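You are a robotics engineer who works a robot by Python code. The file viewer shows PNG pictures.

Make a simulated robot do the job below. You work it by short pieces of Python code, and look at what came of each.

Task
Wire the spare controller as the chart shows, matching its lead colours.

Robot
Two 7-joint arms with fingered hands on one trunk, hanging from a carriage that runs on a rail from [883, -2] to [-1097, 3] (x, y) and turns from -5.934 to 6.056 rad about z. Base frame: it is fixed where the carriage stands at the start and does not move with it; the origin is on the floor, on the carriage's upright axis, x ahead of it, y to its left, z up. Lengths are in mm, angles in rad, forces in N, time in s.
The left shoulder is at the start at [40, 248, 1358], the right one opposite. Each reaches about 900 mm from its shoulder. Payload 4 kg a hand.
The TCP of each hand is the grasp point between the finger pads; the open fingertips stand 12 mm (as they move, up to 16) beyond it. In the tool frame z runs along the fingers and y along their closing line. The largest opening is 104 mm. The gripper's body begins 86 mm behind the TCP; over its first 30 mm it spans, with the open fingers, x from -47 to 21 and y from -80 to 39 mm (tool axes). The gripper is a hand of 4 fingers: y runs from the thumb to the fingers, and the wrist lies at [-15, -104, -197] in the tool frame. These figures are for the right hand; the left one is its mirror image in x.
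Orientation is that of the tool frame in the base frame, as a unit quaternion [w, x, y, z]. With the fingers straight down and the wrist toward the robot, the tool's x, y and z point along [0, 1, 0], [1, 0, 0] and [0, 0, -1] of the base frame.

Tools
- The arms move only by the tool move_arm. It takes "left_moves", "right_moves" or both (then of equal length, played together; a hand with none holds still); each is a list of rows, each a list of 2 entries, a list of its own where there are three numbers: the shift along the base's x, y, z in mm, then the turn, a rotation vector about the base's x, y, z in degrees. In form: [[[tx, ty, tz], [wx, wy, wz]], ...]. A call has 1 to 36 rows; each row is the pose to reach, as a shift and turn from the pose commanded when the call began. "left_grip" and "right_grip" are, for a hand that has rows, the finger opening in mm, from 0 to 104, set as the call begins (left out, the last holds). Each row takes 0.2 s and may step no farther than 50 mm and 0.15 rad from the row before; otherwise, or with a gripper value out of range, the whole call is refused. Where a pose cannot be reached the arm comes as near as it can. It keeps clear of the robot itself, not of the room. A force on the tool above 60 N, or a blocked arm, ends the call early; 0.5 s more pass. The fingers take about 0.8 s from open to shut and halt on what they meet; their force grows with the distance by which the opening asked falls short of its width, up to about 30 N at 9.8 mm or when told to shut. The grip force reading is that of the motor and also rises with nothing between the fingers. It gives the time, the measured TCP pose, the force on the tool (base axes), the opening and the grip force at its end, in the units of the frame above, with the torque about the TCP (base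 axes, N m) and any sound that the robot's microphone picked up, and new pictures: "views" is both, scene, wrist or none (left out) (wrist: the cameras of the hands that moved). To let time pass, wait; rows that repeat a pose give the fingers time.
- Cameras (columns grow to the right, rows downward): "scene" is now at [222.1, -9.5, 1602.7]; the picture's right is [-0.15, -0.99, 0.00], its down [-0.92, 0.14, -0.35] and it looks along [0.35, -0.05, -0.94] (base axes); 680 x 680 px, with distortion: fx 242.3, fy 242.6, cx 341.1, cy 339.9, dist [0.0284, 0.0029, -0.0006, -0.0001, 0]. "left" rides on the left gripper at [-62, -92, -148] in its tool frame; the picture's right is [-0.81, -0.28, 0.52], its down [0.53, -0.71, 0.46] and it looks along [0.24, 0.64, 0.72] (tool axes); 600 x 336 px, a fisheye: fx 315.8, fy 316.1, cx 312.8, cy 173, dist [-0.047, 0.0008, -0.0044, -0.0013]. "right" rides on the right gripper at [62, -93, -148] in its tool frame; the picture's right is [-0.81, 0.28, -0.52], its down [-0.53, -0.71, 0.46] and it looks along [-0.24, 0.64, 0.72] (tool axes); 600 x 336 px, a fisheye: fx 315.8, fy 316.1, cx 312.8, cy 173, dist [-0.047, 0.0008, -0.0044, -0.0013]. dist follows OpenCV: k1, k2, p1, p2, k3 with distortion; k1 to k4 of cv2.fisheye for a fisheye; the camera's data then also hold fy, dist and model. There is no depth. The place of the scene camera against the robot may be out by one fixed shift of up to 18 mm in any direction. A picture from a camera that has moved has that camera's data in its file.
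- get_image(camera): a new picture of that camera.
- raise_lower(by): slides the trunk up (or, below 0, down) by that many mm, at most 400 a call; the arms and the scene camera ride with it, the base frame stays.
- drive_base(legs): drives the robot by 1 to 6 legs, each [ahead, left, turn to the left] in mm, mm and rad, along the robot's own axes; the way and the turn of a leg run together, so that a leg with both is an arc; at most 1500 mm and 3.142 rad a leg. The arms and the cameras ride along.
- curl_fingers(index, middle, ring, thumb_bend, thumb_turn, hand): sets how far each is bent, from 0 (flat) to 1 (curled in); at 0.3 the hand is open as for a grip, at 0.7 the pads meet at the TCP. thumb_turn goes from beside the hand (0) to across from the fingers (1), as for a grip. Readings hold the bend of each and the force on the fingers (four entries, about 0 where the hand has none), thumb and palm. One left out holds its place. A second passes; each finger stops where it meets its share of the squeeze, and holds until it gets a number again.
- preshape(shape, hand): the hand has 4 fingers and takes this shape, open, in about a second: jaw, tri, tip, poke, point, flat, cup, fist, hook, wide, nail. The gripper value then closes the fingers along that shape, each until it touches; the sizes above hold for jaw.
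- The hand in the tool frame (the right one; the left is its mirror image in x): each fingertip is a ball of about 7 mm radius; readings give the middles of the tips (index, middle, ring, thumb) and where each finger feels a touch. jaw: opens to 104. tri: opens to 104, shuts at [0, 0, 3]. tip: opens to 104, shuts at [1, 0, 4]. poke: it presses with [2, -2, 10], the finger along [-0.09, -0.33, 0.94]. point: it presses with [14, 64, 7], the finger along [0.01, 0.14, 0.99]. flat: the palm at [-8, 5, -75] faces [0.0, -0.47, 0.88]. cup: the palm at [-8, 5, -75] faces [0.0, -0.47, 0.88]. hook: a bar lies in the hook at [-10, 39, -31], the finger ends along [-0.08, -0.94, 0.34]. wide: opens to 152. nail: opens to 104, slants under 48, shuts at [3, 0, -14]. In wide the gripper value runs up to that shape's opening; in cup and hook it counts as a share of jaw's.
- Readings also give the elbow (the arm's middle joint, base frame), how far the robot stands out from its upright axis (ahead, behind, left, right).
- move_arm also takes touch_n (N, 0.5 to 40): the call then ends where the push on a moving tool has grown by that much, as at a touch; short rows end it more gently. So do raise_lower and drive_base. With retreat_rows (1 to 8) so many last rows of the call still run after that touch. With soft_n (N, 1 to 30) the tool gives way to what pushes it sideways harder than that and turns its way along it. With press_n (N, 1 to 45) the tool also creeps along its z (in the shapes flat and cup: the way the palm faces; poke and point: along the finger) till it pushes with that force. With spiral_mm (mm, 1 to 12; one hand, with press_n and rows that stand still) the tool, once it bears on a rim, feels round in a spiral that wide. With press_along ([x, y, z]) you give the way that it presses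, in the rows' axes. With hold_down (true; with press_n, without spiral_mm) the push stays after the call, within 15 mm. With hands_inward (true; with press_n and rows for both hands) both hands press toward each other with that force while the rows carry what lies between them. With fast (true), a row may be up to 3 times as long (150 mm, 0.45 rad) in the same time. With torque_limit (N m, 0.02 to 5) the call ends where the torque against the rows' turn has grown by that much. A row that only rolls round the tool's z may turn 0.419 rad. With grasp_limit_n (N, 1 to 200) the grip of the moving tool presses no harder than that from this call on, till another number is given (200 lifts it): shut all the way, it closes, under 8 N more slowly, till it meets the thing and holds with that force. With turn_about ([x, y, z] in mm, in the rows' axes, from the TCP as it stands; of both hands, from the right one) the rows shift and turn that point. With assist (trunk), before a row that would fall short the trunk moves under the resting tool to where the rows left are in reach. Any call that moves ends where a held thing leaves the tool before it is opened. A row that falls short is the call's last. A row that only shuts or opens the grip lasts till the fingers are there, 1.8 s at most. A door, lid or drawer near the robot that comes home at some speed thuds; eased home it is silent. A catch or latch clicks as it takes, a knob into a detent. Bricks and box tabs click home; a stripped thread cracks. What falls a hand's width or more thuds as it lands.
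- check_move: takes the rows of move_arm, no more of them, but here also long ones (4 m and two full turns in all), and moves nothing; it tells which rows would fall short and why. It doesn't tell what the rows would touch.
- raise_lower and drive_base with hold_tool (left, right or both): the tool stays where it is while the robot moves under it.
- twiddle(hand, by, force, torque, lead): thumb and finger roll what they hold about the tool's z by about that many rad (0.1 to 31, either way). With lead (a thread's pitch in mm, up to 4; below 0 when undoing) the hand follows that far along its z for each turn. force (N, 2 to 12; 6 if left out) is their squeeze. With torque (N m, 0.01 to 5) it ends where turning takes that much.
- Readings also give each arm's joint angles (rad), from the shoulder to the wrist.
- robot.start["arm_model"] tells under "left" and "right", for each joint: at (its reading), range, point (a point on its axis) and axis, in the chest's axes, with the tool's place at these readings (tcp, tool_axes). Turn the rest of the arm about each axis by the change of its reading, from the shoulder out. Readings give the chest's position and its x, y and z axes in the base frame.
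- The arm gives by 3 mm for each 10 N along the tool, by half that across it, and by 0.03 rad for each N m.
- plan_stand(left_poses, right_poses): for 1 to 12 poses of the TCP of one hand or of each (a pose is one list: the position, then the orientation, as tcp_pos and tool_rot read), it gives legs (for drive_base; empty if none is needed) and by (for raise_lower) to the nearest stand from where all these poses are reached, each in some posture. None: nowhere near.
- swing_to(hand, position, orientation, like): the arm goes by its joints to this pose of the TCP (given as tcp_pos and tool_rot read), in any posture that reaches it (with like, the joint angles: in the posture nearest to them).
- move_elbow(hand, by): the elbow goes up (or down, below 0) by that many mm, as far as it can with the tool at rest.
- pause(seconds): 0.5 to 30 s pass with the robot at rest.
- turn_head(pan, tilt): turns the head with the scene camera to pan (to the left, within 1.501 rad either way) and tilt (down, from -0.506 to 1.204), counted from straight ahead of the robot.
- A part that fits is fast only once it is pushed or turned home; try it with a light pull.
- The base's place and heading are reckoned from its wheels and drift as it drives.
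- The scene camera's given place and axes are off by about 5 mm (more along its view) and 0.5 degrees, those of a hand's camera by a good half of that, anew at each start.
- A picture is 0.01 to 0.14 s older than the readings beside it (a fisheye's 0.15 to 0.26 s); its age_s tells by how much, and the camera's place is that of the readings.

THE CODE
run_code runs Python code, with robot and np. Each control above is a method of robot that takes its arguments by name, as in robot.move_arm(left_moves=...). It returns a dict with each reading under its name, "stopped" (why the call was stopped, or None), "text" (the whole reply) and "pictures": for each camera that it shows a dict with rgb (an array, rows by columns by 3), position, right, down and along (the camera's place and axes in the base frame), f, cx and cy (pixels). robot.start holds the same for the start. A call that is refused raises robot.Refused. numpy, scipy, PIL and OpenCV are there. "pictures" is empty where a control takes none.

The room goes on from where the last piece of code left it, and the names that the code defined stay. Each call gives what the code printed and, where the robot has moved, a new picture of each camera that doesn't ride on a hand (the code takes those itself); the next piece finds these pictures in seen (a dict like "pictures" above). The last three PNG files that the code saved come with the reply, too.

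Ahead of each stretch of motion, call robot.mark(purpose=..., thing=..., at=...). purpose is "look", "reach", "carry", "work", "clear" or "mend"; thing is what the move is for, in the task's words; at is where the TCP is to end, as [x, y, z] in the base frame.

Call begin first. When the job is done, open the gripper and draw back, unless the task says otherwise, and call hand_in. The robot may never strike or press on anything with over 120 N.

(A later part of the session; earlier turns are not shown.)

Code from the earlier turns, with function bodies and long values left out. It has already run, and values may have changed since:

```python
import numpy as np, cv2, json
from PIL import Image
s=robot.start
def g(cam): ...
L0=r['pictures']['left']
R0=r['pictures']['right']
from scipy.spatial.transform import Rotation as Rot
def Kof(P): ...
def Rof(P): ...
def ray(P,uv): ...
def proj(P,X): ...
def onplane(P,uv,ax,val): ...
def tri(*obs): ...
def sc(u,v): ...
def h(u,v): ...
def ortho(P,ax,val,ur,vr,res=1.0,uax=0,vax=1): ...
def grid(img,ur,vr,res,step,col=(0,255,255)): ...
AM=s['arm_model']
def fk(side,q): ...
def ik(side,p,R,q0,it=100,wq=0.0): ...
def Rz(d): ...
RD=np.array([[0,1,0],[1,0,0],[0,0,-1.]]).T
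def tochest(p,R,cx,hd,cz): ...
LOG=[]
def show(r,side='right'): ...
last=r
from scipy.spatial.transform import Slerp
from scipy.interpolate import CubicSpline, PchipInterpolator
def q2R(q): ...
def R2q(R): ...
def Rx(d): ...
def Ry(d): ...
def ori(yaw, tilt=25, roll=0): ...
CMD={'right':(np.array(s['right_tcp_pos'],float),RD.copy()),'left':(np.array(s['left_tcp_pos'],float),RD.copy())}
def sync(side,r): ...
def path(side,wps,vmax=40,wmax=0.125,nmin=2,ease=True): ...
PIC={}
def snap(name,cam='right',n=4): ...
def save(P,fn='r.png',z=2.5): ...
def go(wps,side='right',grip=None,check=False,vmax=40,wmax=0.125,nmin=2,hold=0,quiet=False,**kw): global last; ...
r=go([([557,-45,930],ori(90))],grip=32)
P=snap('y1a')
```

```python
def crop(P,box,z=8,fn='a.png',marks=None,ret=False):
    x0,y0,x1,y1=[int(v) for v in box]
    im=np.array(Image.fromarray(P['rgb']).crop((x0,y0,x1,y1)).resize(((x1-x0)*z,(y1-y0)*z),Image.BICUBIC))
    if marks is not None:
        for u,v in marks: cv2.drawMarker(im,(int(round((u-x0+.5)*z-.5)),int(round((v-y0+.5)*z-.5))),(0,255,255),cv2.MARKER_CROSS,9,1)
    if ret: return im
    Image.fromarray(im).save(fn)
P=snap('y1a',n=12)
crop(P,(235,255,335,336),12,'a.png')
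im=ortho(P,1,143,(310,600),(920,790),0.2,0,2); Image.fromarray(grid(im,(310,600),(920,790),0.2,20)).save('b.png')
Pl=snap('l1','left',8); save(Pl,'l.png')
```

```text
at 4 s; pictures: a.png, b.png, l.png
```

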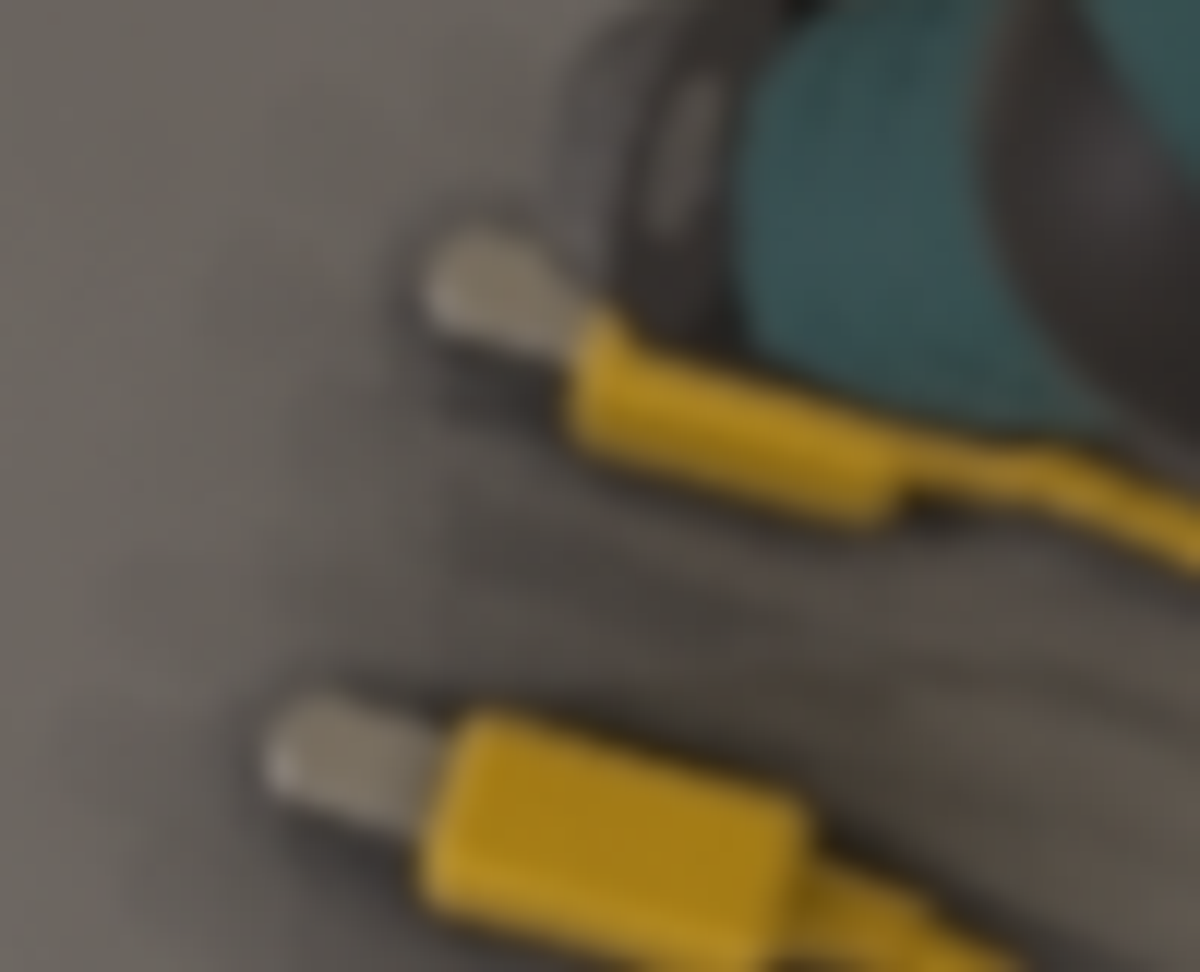

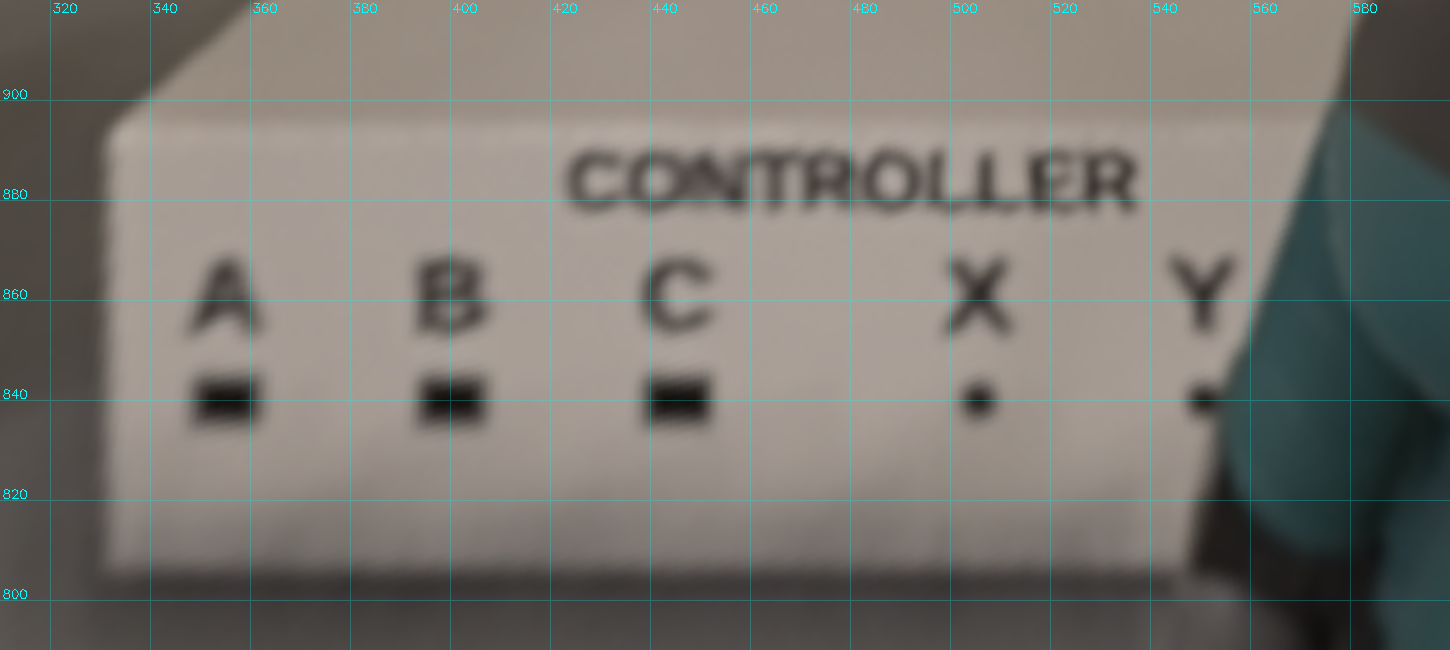

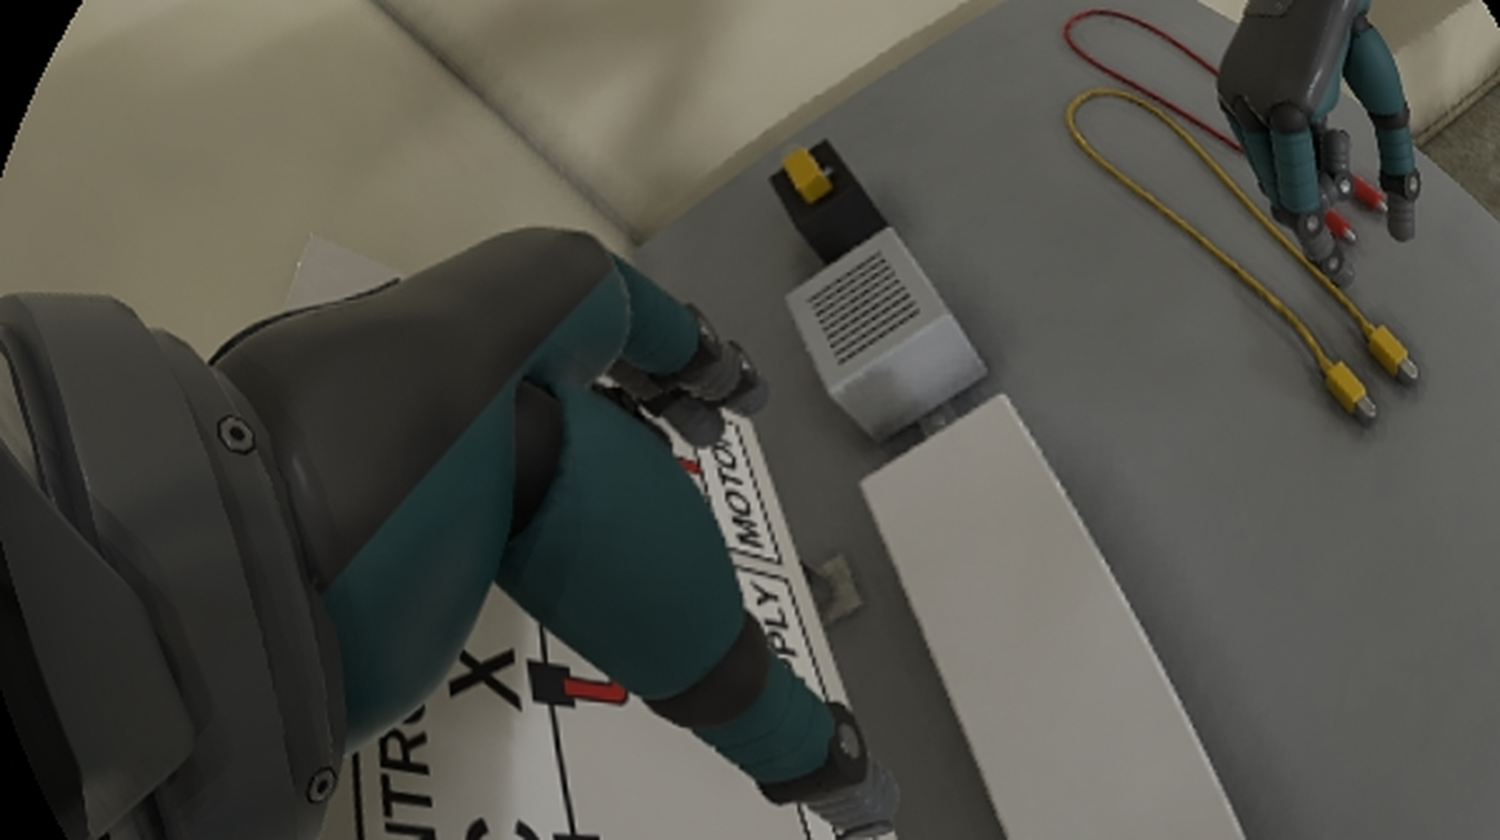

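```python
from scipy.optimize import least_squares
CT={}
for side,P,st in(('left',L0,s),('right',R0,s)):
    Rt=q2R(st[side+'_tool_rot']); CT[side]=(Rt.T@(P['position']-st[side+'_tcp_pos']),Rt.T@Rof(P))
nomR={'left':np.array([[-0.81,-0.28,0.52],[0.53,-0.71,0.46],[0.24,0.64,0.72]]).T}
print(CT)
def camP(side,p,R):
    o,M=CT[side]; Mc=R@M
    return dict(L0,position=p+R@o,right=Mc[:,0],down=Mc[:,1],along=Mc[:,2])
HP=np.array([[-6,60,3],[28,60,0],[0,-60,2],[47,40,-86],[-21,40,-86],[47,-80,-110],[-21,-80,-110],[-80,-100,-160],[-62,-110,-140],[20,74,-40]])
tgt=np.array([460,135,-518.])
def res(q,v=False):
    p,R,pts,_=fk('left',q); C=camP('left',p,R); uv=proj(C,tgt)[0]
    H=HP@R.T+p; el=pts[3]; wr=pts[5]
    r=[(uv[0]-440)/25,(uv[1]-165)/25,(C['position'][1]-0)/25,(C['position'][2]+390)/25,(C['position'][0]-90)/40]
    r+=list(np.maximum(0,-425-H[:,2])/5)+list(np.maximum(0,H[:,0]-235)/5)+list(np.maximum(0,H[:,2]+270)/10)+list(np.maximum(0,H[:,1]-250)/5)
    r+=[max(0,el[1]-255)/5,max(0,225-el[1])/5,max(0,wr[2]+310)/5,max(0,-375-wr[2])/5,max(0,wr[1]-240)/5]
    r+=list((q-np.array(AM['left']['at']))*0.35)
    if v: print('q',q,'tcp',p,'cam',C['position'],'uv',uv,'el',el,'wr',wr,'Hmin',H.min(0),'Hmax',H.max(0),'z',R[:,2],'y',R[:,1])
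    return np.array(r)
lo,hi=np.array(AM['left']['range']).T
rng=np.random.default_rng(0); sols=[]
for i in range(25):
    q0=np.clip(np.array([-0.6,0,-0.5,1.5,0,0,0])+rng.normal(0,1,7)*[.3,.1,.5,.4,1.5,1,1.5],lo+.16,hi-.16)
    o=least_squares(res,q0,bounds=(lo+.15,hi-.15)); sols.append((o.cost,o.x))
sols.sort(key=lambda a:a[0]); seenq=[]
for c_,q in sols:
    if all(np.abs(q-x).max()>.2 for x in seenq):
        seenq.append(q); print(round(c_,2)); res(q,True)
    if len(seenq)>4: break
print(onplane(PIC['y1a'],h(5,80),2,805),onplane(PIC['y1a'],h(210,72),2,805),onplane(PIC['y1a'],h(2,260),2,805),onplane(PIC['y1a'],h(2,170),2,805))
```

```text
{'left': (array([ -60.4,  -92.7, -148.7]), array([[-0.81,  0.53,  0.24],
       [-0.27, -0.71,  0.64],
       [ 0.52,  0.46,  0.73]])), 'right': (array([  61.5,  -94. , -150.8]), array([[-0.81, -0.53, -0.24],
       [ 0.28, -0.71,  0.65],
       [-0.52,  0.46,  0.72]]))}
0.4
q [-1.    0.04 -0.65  2.    1.63 -0.88  1.63] tcp [  93.59 -166.77 -309.68] cam [  90.44   -0.08 -390.65] uv [439.88 164.17] el [-220.61  242.71 -195.56] wr [  13.39   35.89 -359.79] Hmin [  -4.93 -215.72 -407.07] Hmax [ 118.85   13.39 -280.73] z [ 0.56 -0.61  0.55] y [-0.4  -0.79 -0.46]
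0.83
q [-0.96  0.08 -0.7   2.02 -1.7   0.77 -1.3 ] tcp [  92.35 -177.43 -331.96] cam [  92.29   -1.41 -390.  ] uv [440.22 165.76] el [-213.64  255.05 -204.48] wr [  19.1    33.12 -349.67] Hmin [  -6.99 -222.54 -405.55] Hmax [ 121.51   13.7  -298.95] z [ 0.57 -0.7   0.43] y [-0.47 -0.7  -0.54]
1.54
q [-1.    0.09 -0.8   2.03 -2.23 -1.21  1.28] tcp [ 185.17  106.07 -388.52] cam [  49.3   -19.95 -391.84] uv [449.65 156.06] el [-222.33  255.48 -193.19] wr [  -7.74   10.21 -328.45] Hmin [  40.7   -41.13 -425.28] Hmax [ 236.11  119.65 -288.83] z [ 0.54  0.62 -0.58] y [ 0.79 -0.14  0.59]
1.95
q [-1.    0.09 -0.79  2.03  0.91  1.21 -1.85] tcp [ 185.48  105.98 -388.14] cam [  49.55  -19.96 -392.17] uv [451.15 157.79] el [-222.3   255.47 -193.23] wr [  -8.03   10.46 -329.46] Hmin [  41.11  -41.18 -425.37] Hmax [ 236.13  119.76 -288.61] z [ 0.54  0.61 -0.57] y [ 0.79 -0.13  0.6 ]
2.4
q [-0.69  0.11 -1.11  1.87 -1.92 -1.19 -0.59] tcp [ 196.72   -0.41 -373.06] cam [  11.86    2.17 -386.22] uv [445.16 165.64] el [-157.    255.05 -259.49] wr [ -13.53  -60.37 -326.07] Hmin [  -6.26 -100.19 -425.19] Hmax [ 236.2   36.8 -303.3] z [0.8  0.58 0.14] y [ 0.54 -0.6  -0.59]
[-1250.8    415.14   805.  ] [-235.    376.77  805.  ] [-217.92   33.51  805.  ] [-520.41  150.78  805.  ]
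at 4 s; pictures: none, as the robot has not moved
```

```python
dirc=np.linalg.solve(Rof(L0),ray(L0,(440,165))[1])
def res(q,v=False):
    p,R,pts,_=fk('left',q); C=camP('left',p,R); uv=proj(C,tgt)[0]
    d=tgt-C['position']; d/=np.linalg.norm(d); e=Rof(C).T@d-dirc
    H=HP@R.T+p; el=pts[3]; wr=pts[5]
    r=list(e/0.1)+[(C['position'][1]-0)/35,(C['position'][2]+390)/30,(C['position'][0]-80)/40]
    r+=list(np.maximum(0,-425-H[:,2])/5)+list(np.maximum(0,H[:,0]-235)/5)+list(np.maximum(0,H[:,2]+270)/10)+list(np.maximum(0,H[:,1]-250)/5)
    r+=[max(0,el[1]-255)/5,max(0,235-el[1])/5,max(0,wr[2]+310)/5,max(0,-375-wr[2])/5,max(0,wr[1]-240)/5]
    r+=list((q-np.array(AM['left']['at']))*0.6)
    if v: print('q',q,'tcp',p,'cam',C['position'],'uv',uv,'el',el,'wr',wr,'Hmin',H.min(0),'Hmax',H.max(0),'z',R[:,2],'y',R[:,1])
    return np.array(r)
sols=[]
for i in range(30):
    q0=np.clip(np.array([-0.6,0,-0.5,1.5,0,0,0])+rng.normal(0,1,7)*[.3,.1,.5,.4,1.5,1,1.5],lo+.16,hi-.16)
    o=least_squares(res,q0,bounds=(lo+.15,hi-.15)); sols.append((o.cost,o.x))
sols.sort(key=lambda a:a[0]); seenq=[]
for c_,q in sols:
    if all(np.abs(q-x).max()>.2 for x in seenq):
        seenq.append(q); print(round(c_,2)); res(q,True)
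    if len(seenq)>3: break
qa=np.array(AM['left']['at'])
for q in seenq[:3]:
    print()
    for f in np.linspace(0,1,7):
        p,R,pts,_=fk('left',qa+(q-qa)*f); H=HP@R.T+p+[0,0,1358]
        print(p+[0,0,1358],'Hmin z',H[:,2].min().round(),'Hmax y',H[:,1].max().round(),'el',pts[3]+[0,0,1358],'wr',pts[5]+[0,0,1358])
```

```text
2.11
q [-1.    0.09 -0.8   2.04 -2.2  -1.21  1.27] tcp [ 184.28  106.35 -388.83] cam [  50.22  -21.64 -387.77] uv [447.38 153.05] el [-222.43  255.27 -193.06] wr [  -6.46    9.03 -324.31] Hmin [  41.33  -43.09 -425.18] Hmax [ 235.75  121.57 -288.34] z [ 0.52  0.61 -0.6 ] y [ 0.8  -0.11  0.59]
2.75
q [-0.67  0.11 -1.13  1.86 -1.89 -1.21 -0.62] tcp [ 196.88   -3.41 -372.99] cam [  11.89   -0.34 -384.02] uv [445.65 167.12] el [-151.77  255.14 -263.38] wr [ -12.95  -63.49 -324.27] Hmin [  -6.36 -103.14 -425.2 ] Hmax [ 236.1    33.46 -302.35] z [0.81 0.58 0.13] y [ 0.53 -0.6  -0.61]
3.33
q [-1.    0.09 -0.8   2.03  0.91  1.22 -1.81] tcp [ 185.66  105.33 -387.01] cam [  51.08  -22.09 -389.25] uv [453.68 161.57] el [-222.33  255.26 -193.2 ] wr [  -8.03    9.91 -328.78] Hmin [  42.89  -43.66 -425.43] Hmax [ 235.79  121.31 -287.37] z [ 0.55  0.6  -0.58] y [ 0.78 -0.1   0.62]
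4.25
q [-0.86  0.04 -0.98  1.91  1.11  0.97  2.49] tcp [ 200.99   -2.62 -371.03] cam [  16.45   14.04 -375.42] uv [452.51 165.98] el [-194.9   234.91 -225.47] wr [ -11.06  -51.3  -319.25] Hmin [  -1.49  -99.48 -425.39] Hmax [ 235.98   33.6  -299.35] z [0.85 0.51 0.14] y [ 0.47 -0.59 -0.66]

[ 492.   212.5 1071.5] Hmin z 1068.0 Hmax y 259.0 el [ 124.9  318.  1051.2] wr [ 387.6  227.5 1268.7]
[455.99 233.85 990.17] Hmin z 986.0 Hmax y 275.0 el [  62.74  307.33 1038.33] wr [ 360.4   190.75 1187.7 ]
[404.   247.74 936.53] Hmin z 929.0 Hmax y 294.0 el [  -1.41  296.69 1038.41] wr [ 311.34  153.39 1116.88]
[346.75 245.87 911.89] Hmin z 896.0 Hmax y 290.0 el [ -64.76  286.12 1051.75] wr [ 244.19  115.98 1062.3 ]
[290.79 222.22 912.3 ] Hmin z 888.0 Hmax y 258.0 el [-124.48  275.66 1078.02] wr [ 164.36   79.09 1028.66]
[237.34 174.8  932.5 ] Hmin z 901.0 Hmax y 200.0 el [-177.86  265.37 1116.26] wr [  78.42   43.25 1018.84]
[184.28 106.35 969.17] Hmin z 933.0 Hmax y 122.0 el [-222.43  255.27 1164.94] wr [  -6.46    9.03 1033.69]

[ 492.   212.5 1071.5] Hmin z 1068.0 Hmax y 259.0 el [ 124.9  318.  1051.2] wr [ 387.6  227.5 1268.7]
[462.95 215.64 993.63] Hmin z 985.0 Hmax y 238.0 el [  79.92  306.66 1039.89] wr [ 369.27  174.31 1192.45]
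[420.83 209.84 941.07] Hmin z 925.0 Hmax y 223.0 el [  32.77  295.51 1035.65] wr [ 326.35  120.29 1122.91]
[373.18 187.61 915.27] Hmin z 892.0 Hmax y 209.0 el [ -15.33  284.67 1038.93] wr [ 261.34   67.5  1067.17]
[322.21 143.74 914.46] Hmin z 884.0 Hmax y 173.0 el [ -63.04  274.25 1049.94] wr [ 178.81   18.   1031.24]
[265.02  77.98 937.29] Hmin z 900.0 Hmax y 112.0 el [-108.97  264.38 1068.62] wr [  84.98  -26.24 1019.38]
[196.88  -3.41 985.01] Hmin z 933.0 Hmax y 33.0 el [-151.77  255.14 1094.62] wr [ -12.95  -63.49 1033.73]

[ 492.   212.5 1071.5] Hmin z 1068.0 Hmax y 259.0 el [ 124.9  318.  1051.2] wr [ 387.6  227.5 1268.7]
[ 487.89  117.11 1018.68] Hmin z 1003.0 Hmax y 203.0 el [  62.75  307.34 1038.33] wr [ 360.82  191.12 1187.17]
[456.72  31.09 997.53] Hmin z 966.0 Hmax y 142.0 el [  -1.39  296.7  1038.41] wr [ 311.98  154.05 1115.61]
[ 414.97  -16.18 1002.27] Hmin z 958.0 Hmax y 100.0 el [ -64.71  286.13 1051.74] wr [ 244.77  116.84 1060.17]
[ 368.46  -10.14 1008.33] Hmin z 958.0 Hmax y 83.0 el [-124.41  275.67 1077.98] wr [ 164.55   80.04 1025.63]
[300.57  39.98 994.75] Hmin z 945.0 Hmax y 84.0 el [-177.77  265.37 1116.18] wr [  77.89   44.21 1015.  ]
[185.66 105.33 970.99] Hmin z 933.0 Hmax y 121.0 el [-222.33  255.26 1164.8 ] wr [  -8.03    9.91 1029.22]
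at 4 s; pictures: none, as the robot has not moved
```

```python
pa=fk('left',qa)[0]
def res2(q):
    p,R,pts,_=fk('left',q); C=camP('left',p,R)
    d=tgt-C['position']; d/=np.linalg.norm(d); e=Rof(C).T@d-dirc
    H=HP@R.T+p; el=pts[3]; wr=pts[5]
    r=list(e/0.1)+[(C['position'][1]-0)/35,(C['position'][2]+390)/35,(C['position'][0]-80)/30]
    r+=list(np.maximum(0,-425-H[:,2])/5)+list(np.maximum(0,H[:,0]-245)/5)+list(np.maximum(0,H[:,1]-250)/5)
    r+=[max(0,el[1]-265)/5,max(0,235-el[1])/5,max(0,wr[2]+295)/5]
    r+=list((q-qa)*0.5)
    u=(p-pa)/np.linalg.norm(p-pa)
    for f in(.2,.35,.5,.65,.8):
        p2,R2,_,_=fk('left',qa+(q-qa)*f); H2=HP@R2.T+p2
        r+=[max(0,min(p[2],pa[2])-38-p2[2])/3,max(0,np.linalg.norm(np.cross(p2-pa,u))-160)/5,max(0,-430-H2[:,2].min())/3,max(0,H2[:,1].max()-275)/3]
    return np.array(r)
sols=[]
for q0 in seenq+[np.clip(np.array([-0.6,0,-0.5,1.9,0,0,0])+rng.normal(0,1,7)*[.3,.1,.5,.2,1.5,1,1.5],lo+.16,hi-.16) for i in range(10)]:
    o=least_squares(res2,np.clip(q0,lo+.16,hi-.16),bounds=(lo+.15,hi-.15),max_nfev=60); sols.append((o.cost,o.x))
sols.sort(key=lambda a:a[0]); sq=[]
for c_,q in sols:
    if all(np.abs(q-x).max()>.2 for x in sq):
        sq.append(q); print(round(c_,2)); res(q,True)
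        for f in np.linspace(0,1,6)[1:]:
            p,R,pts,_=fk('left',qa+(q-qa)*f); H=HP@R.T+p+[0,0,1358]
            print('   ',p+[0,0,1358],'Hmin z',H[:,2].min().round(),'Hmax y',H[:,1].max().round(),'el',pts[3]+[0,0,1358],'wr',pts[5]+[0,0,1358])
    if len(sq)>2: break
```

```text
4.3
q [-0.95  0.03 -0.86  2.    1.08  0.7   2.41] tcp [ 219.9    -3.29 -369.75] cam [  40.15   41.9  -368.84] uv [479.41 163.25] el [-212.78  234.47 -205.19] wr [   3.69  -21.41 -315.51] Hmin [  23.95  -92.04 -425.42] Hmax [ 245.94   56.8  -297.37] z [0.92 0.36 0.15] y [ 0.36 -0.61 -0.7 ]
    [ 466.18   62.34 1017.72] Hmin z 1001.0 Hmax y 157.0 el [  53.15  301.   1036.69] wr [ 354.16  177.53 1173.28]
    [ 406.38  -50.68 1023.26] Hmin z 980.0 Hmax y 69.0 el [ -21.04  284.03 1039.9 ] wr [ 289.76  126.24 1094.76]
    [ 356.15  -87.08 1051.04] Hmin z 963.0 Hmax y 90.0 el [ -93.09  267.21 1061.15] wr [ 202.31   75.04 1043.19]
    [ 310.15  -56.58 1042.31] Hmin z 960.0 Hmax y 97.0 el [-158.4   250.65 1099.5 ] wr [ 102.78   25.37 1025.07]
    [219.9   -3.29 988.25] Hmin z 933.0 Hmax y 57.0 el [-212.78  234.47 1152.81] wr [   3.69  -21.41 1042.49]
4.63
q [-1.    0.12 -0.8   2.05  0.78  0.89 -2.53] tcp [ 204.3    60.29 -368.08] cam [  28.33   17.7  -407.72] uv [456.67 196.79] el [-222.13  265.02 -192.87] wr [ -10.85   15.86 -326.24] Hmin [  13.86  -28.73 -425.2 ] Hmax [ 246.16  105.22 -297.21] z [ 0.74  0.63 -0.22] y [ 0.67 -0.73  0.16]
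    [ 476.81  113.15 1001.19] Hmin z 987.0 Hmax y 197.0 el [  50.    307.11 1037.64] wr [ 351.99  184.24 1172.58]
    [432.49  22.37 971.99] Hmin z 945.0 Hmax y 128.0 el [ -26.85  296.3  1042.69] wr [ 285.82  140.54 1092.55]
    [375.86 -21.57 978.55] Hmin z 946.0 Hmax y 84.0 el [-100.89  285.64 1066.54] wr [ 196.18   97.3  1038.5 ]
    [307.74  -1.62 989.63] Hmin z 929.0 Hmax y 69.0 el [-167.43  275.19 1108.12] wr [  93.27   55.44 1017.28]
    [204.3   60.29 989.92] Hmin z 933.0 Hmax y 105.0 el [-222.13  265.02 1165.13] wr [ -10.85   15.86 1031.76]
4.85
q [-1.    0.11 -0.78  2.08 -2.14 -0.61 -0.31] tcp [ 218.76   31.01 -378.28] cam [  37.53   67.89 -390.56] uv [469.29 191.45] el [-221.95  261.54 -193.39] wr [   2.73   21.4  -321.26] Hmin [  20.96  -58.44 -419.77] Hmax [ 247.02   85.78 -302.19] z [0.9  0.42 0.04] y [ 0.39 -0.78 -0.5 ]
    [464.91 240.23 990.26] Hmin z 986.0 Hmax y 265.0 el [  50.03  306.47 1037.52] wr [ 351.56  185.33 1175.06]
    [417.46 246.44 948.59] Hmin z 944.0 Hmax y 259.0 el [ -26.78  294.99 1042.48] wr [ 286.78  142.85 1097.61]
    [362.37 213.68 940.4 ] Hmin z 929.0 Hmax y 242.0 el [-100.8   283.64 1066.25] wr [ 200.3   100.85 1045.34]
    [298.98 138.06 953.01] Hmin z 928.0 Hmax y 179.0 el [-167.29  272.47 1107.72] wr [ 101.86   60.1  1024.28]
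    [218.76  31.01 979.72] Hmin z 938.0 Hmax y 86.0 el [-221.95  261.54 1164.61] wr [   2.73   21.4  1036.74]
at 4 s; pictures: none, as the robot has not moved
```

```python
qL=sq[1]; p,R,_,_=fk('left',qL); pL=p+np.array(last['chest position'])
robot.mark(purpose='clear',thing='left arm, away from the chart',at=[float(v) for v in pL])
r=robot.swing_to(hand='left',position=[float(v) for v in pL],orientation=R2q(R),like=[float(v) for v in qL]); last=r; show(r,'left'); sync('left',r)
S1=snap('s1','scene',8); crop(S1,(110,220,310,460),6,'a.png')
Pl=snap('l2','left',4); save(Pl,'l.png')
```

```text
time 8.3
stopped None
left_tcp_pos [204.6, 60.7, 990.0]
left_tool_rot [-0.165, 0.709, 0.329, 0.601]
left_contact_force [-0.3, -0.1, 0.6]
left_ft_torque [-0.03, -0.02, -0.02]
left_grip_width 104.0
left_gripper_force 0.1
left_bend [0.3, 0.3, 0.3, 0.3, 0.97]
left_finger forces [0.0, 0.0, 0.0, 0.1, 0.0, 0.0]
left_fingertips [[-6.3, 57.2, 2.6], [11.3, 59.7, 3.7], [27.7, 59.9, -0.6], [0.5, -59.0, 1.8]]
left_joint angles [-0.958, 0.162, -0.843, 2.053, 0.848, 0.929, -2.58]
left_elbow [-211.6, 277.9, 1155.4]
chest position [-0.3, 0.9, 1357.9]
robot x, y, heading [1.3, 0.8, -0.004]
stands out [705.0, 297.0, 354.0, 321.0]
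at 8 s; pictures: scene, a.png, l.png
```

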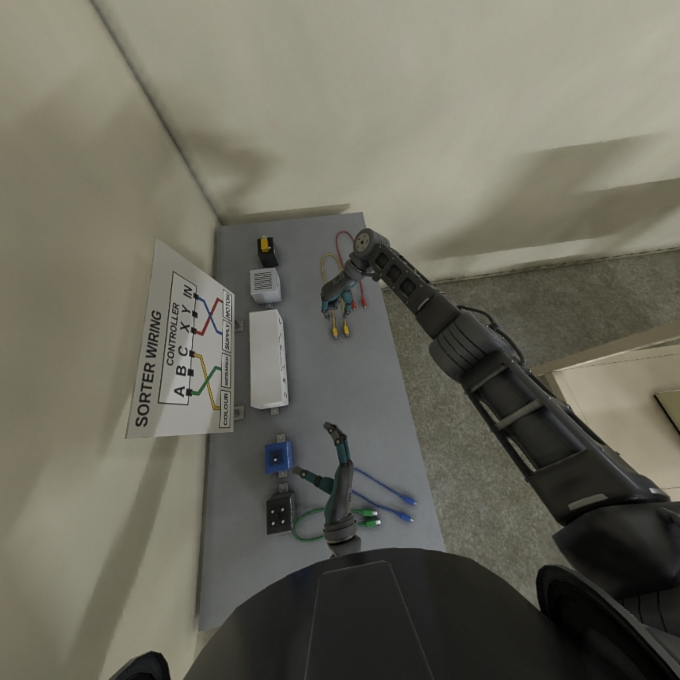

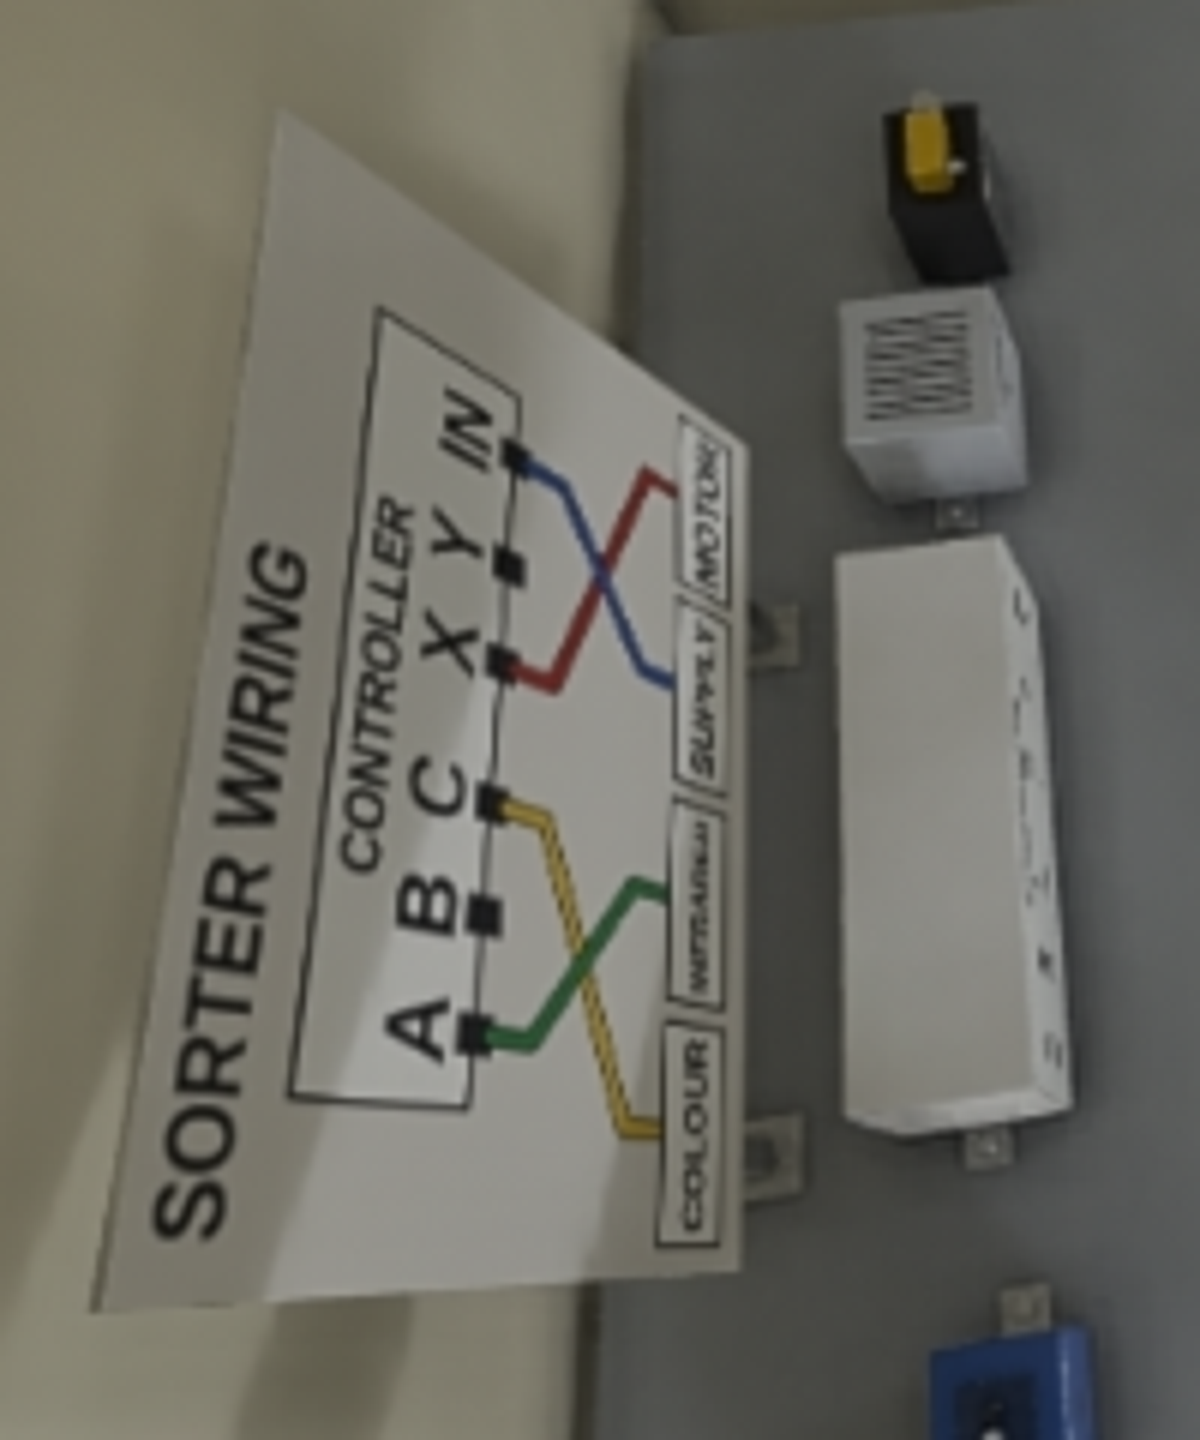

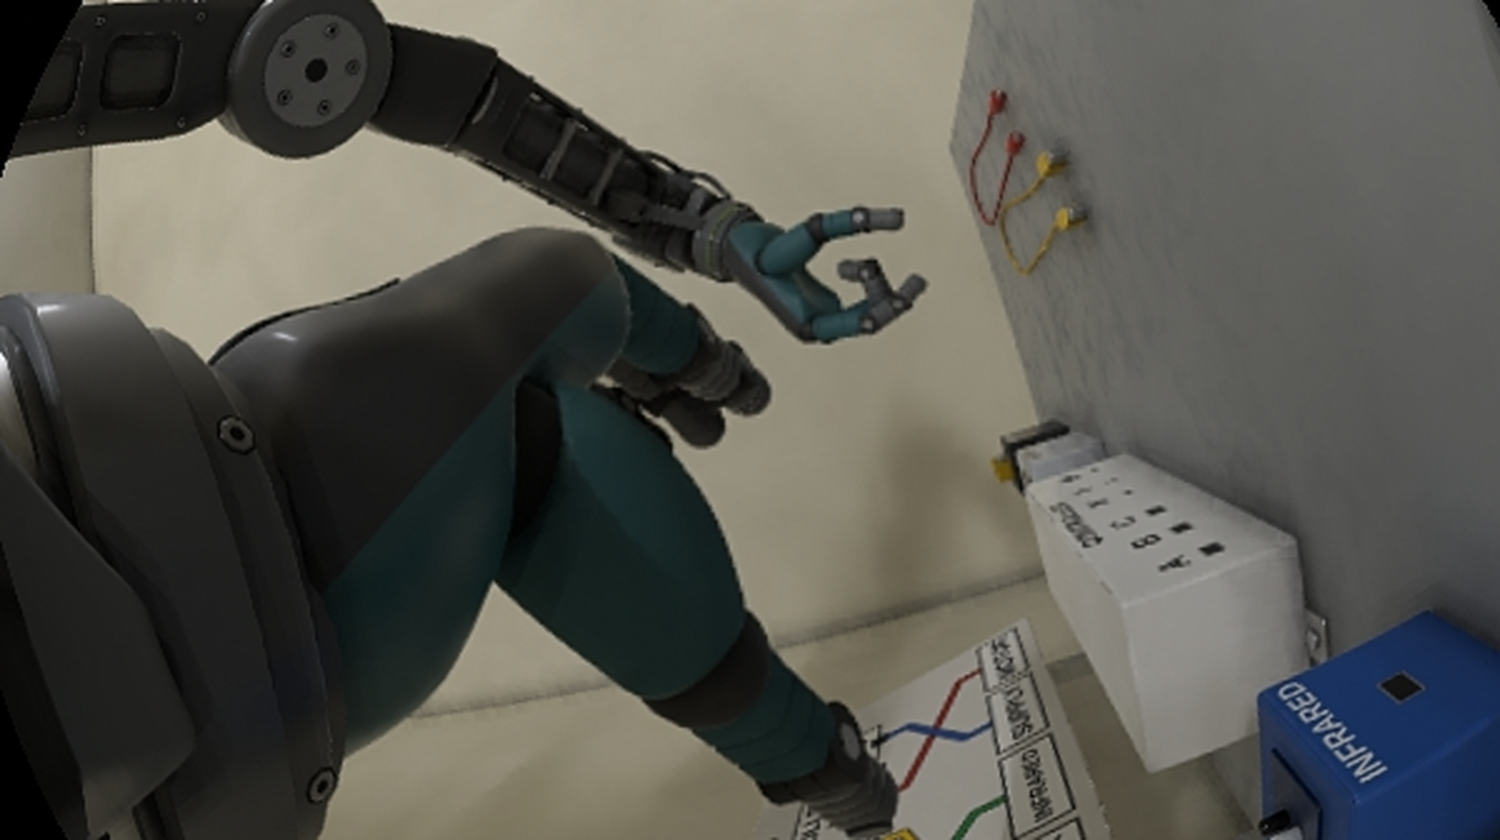

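```python
def tips(st,side='right'):
    return np.array(st[side+'_fingertips'])@q2R(st[side+'_tool_rot']).T+st[side+'_tcp_pos']
def circ(P,c,rad,n=24):
    d=c-P['position']; d/=np.linalg.norm(d); a=np.cross(d,[0.3,0.5,0.8]); a/=np.linalg.norm(a); b=np.cross(d,a)
    t=np.linspace(0,2*np.pi,n,endpoint=False); return proj(P,c+rad*(np.outer(np.cos(t),a)+np.outer(np.sin(t),b)))
def dots(im,box,z,uv,col=(0,255,255),r=1):
    for u,v in uv: cv2.circle(im,(int(round((u-box[0]+.5)*z-.5)),int(round((v-box[1]+.5)*z-.5))),r,col,-1)
    return im
def bright(P,g=1.6): return dict(P,rgb=np.clip(P['rgb']*g,0,255).astype(np.uint8))
P=snap('y1b',n=8); T=tips(last)
box=(270,160,350,290); a=dots(crop(bright(P),box,8,ret=True),box,8,np.vstack([circ(P,T[0],7),circ(P,T[3],7)]))
Pl=snap('l2','left',8); box2=(325,65,385,145); b=dots(crop(bright(Pl),box2,13,ret=True),box2,13,np.vstack([circ(Pl,T[0],7),circ(Pl,T[3],7)]))
Image.fromarray(np.hstack([a,b])).save('a.png')
Pl=PIC['l1']; box2=(500,60,590,180); b=dots(crop(bright(Pl),box2,9,ret=True),box2,9,np.vstack([circ(Pl,T[0],7),circ(Pl,T[3],7)]))
Pl=PIC['l2']; box3=(380,20,470,140); c=crop(bright(Pl),box3,9,ret=True)
Image.fromarray(np.hstack([b,c])).save('b.png')
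crop(bright(Pl),(400,170,600,336),7,'c.png')
```

```text
at 8 s; pictures: a.png, b.png, c.png
```

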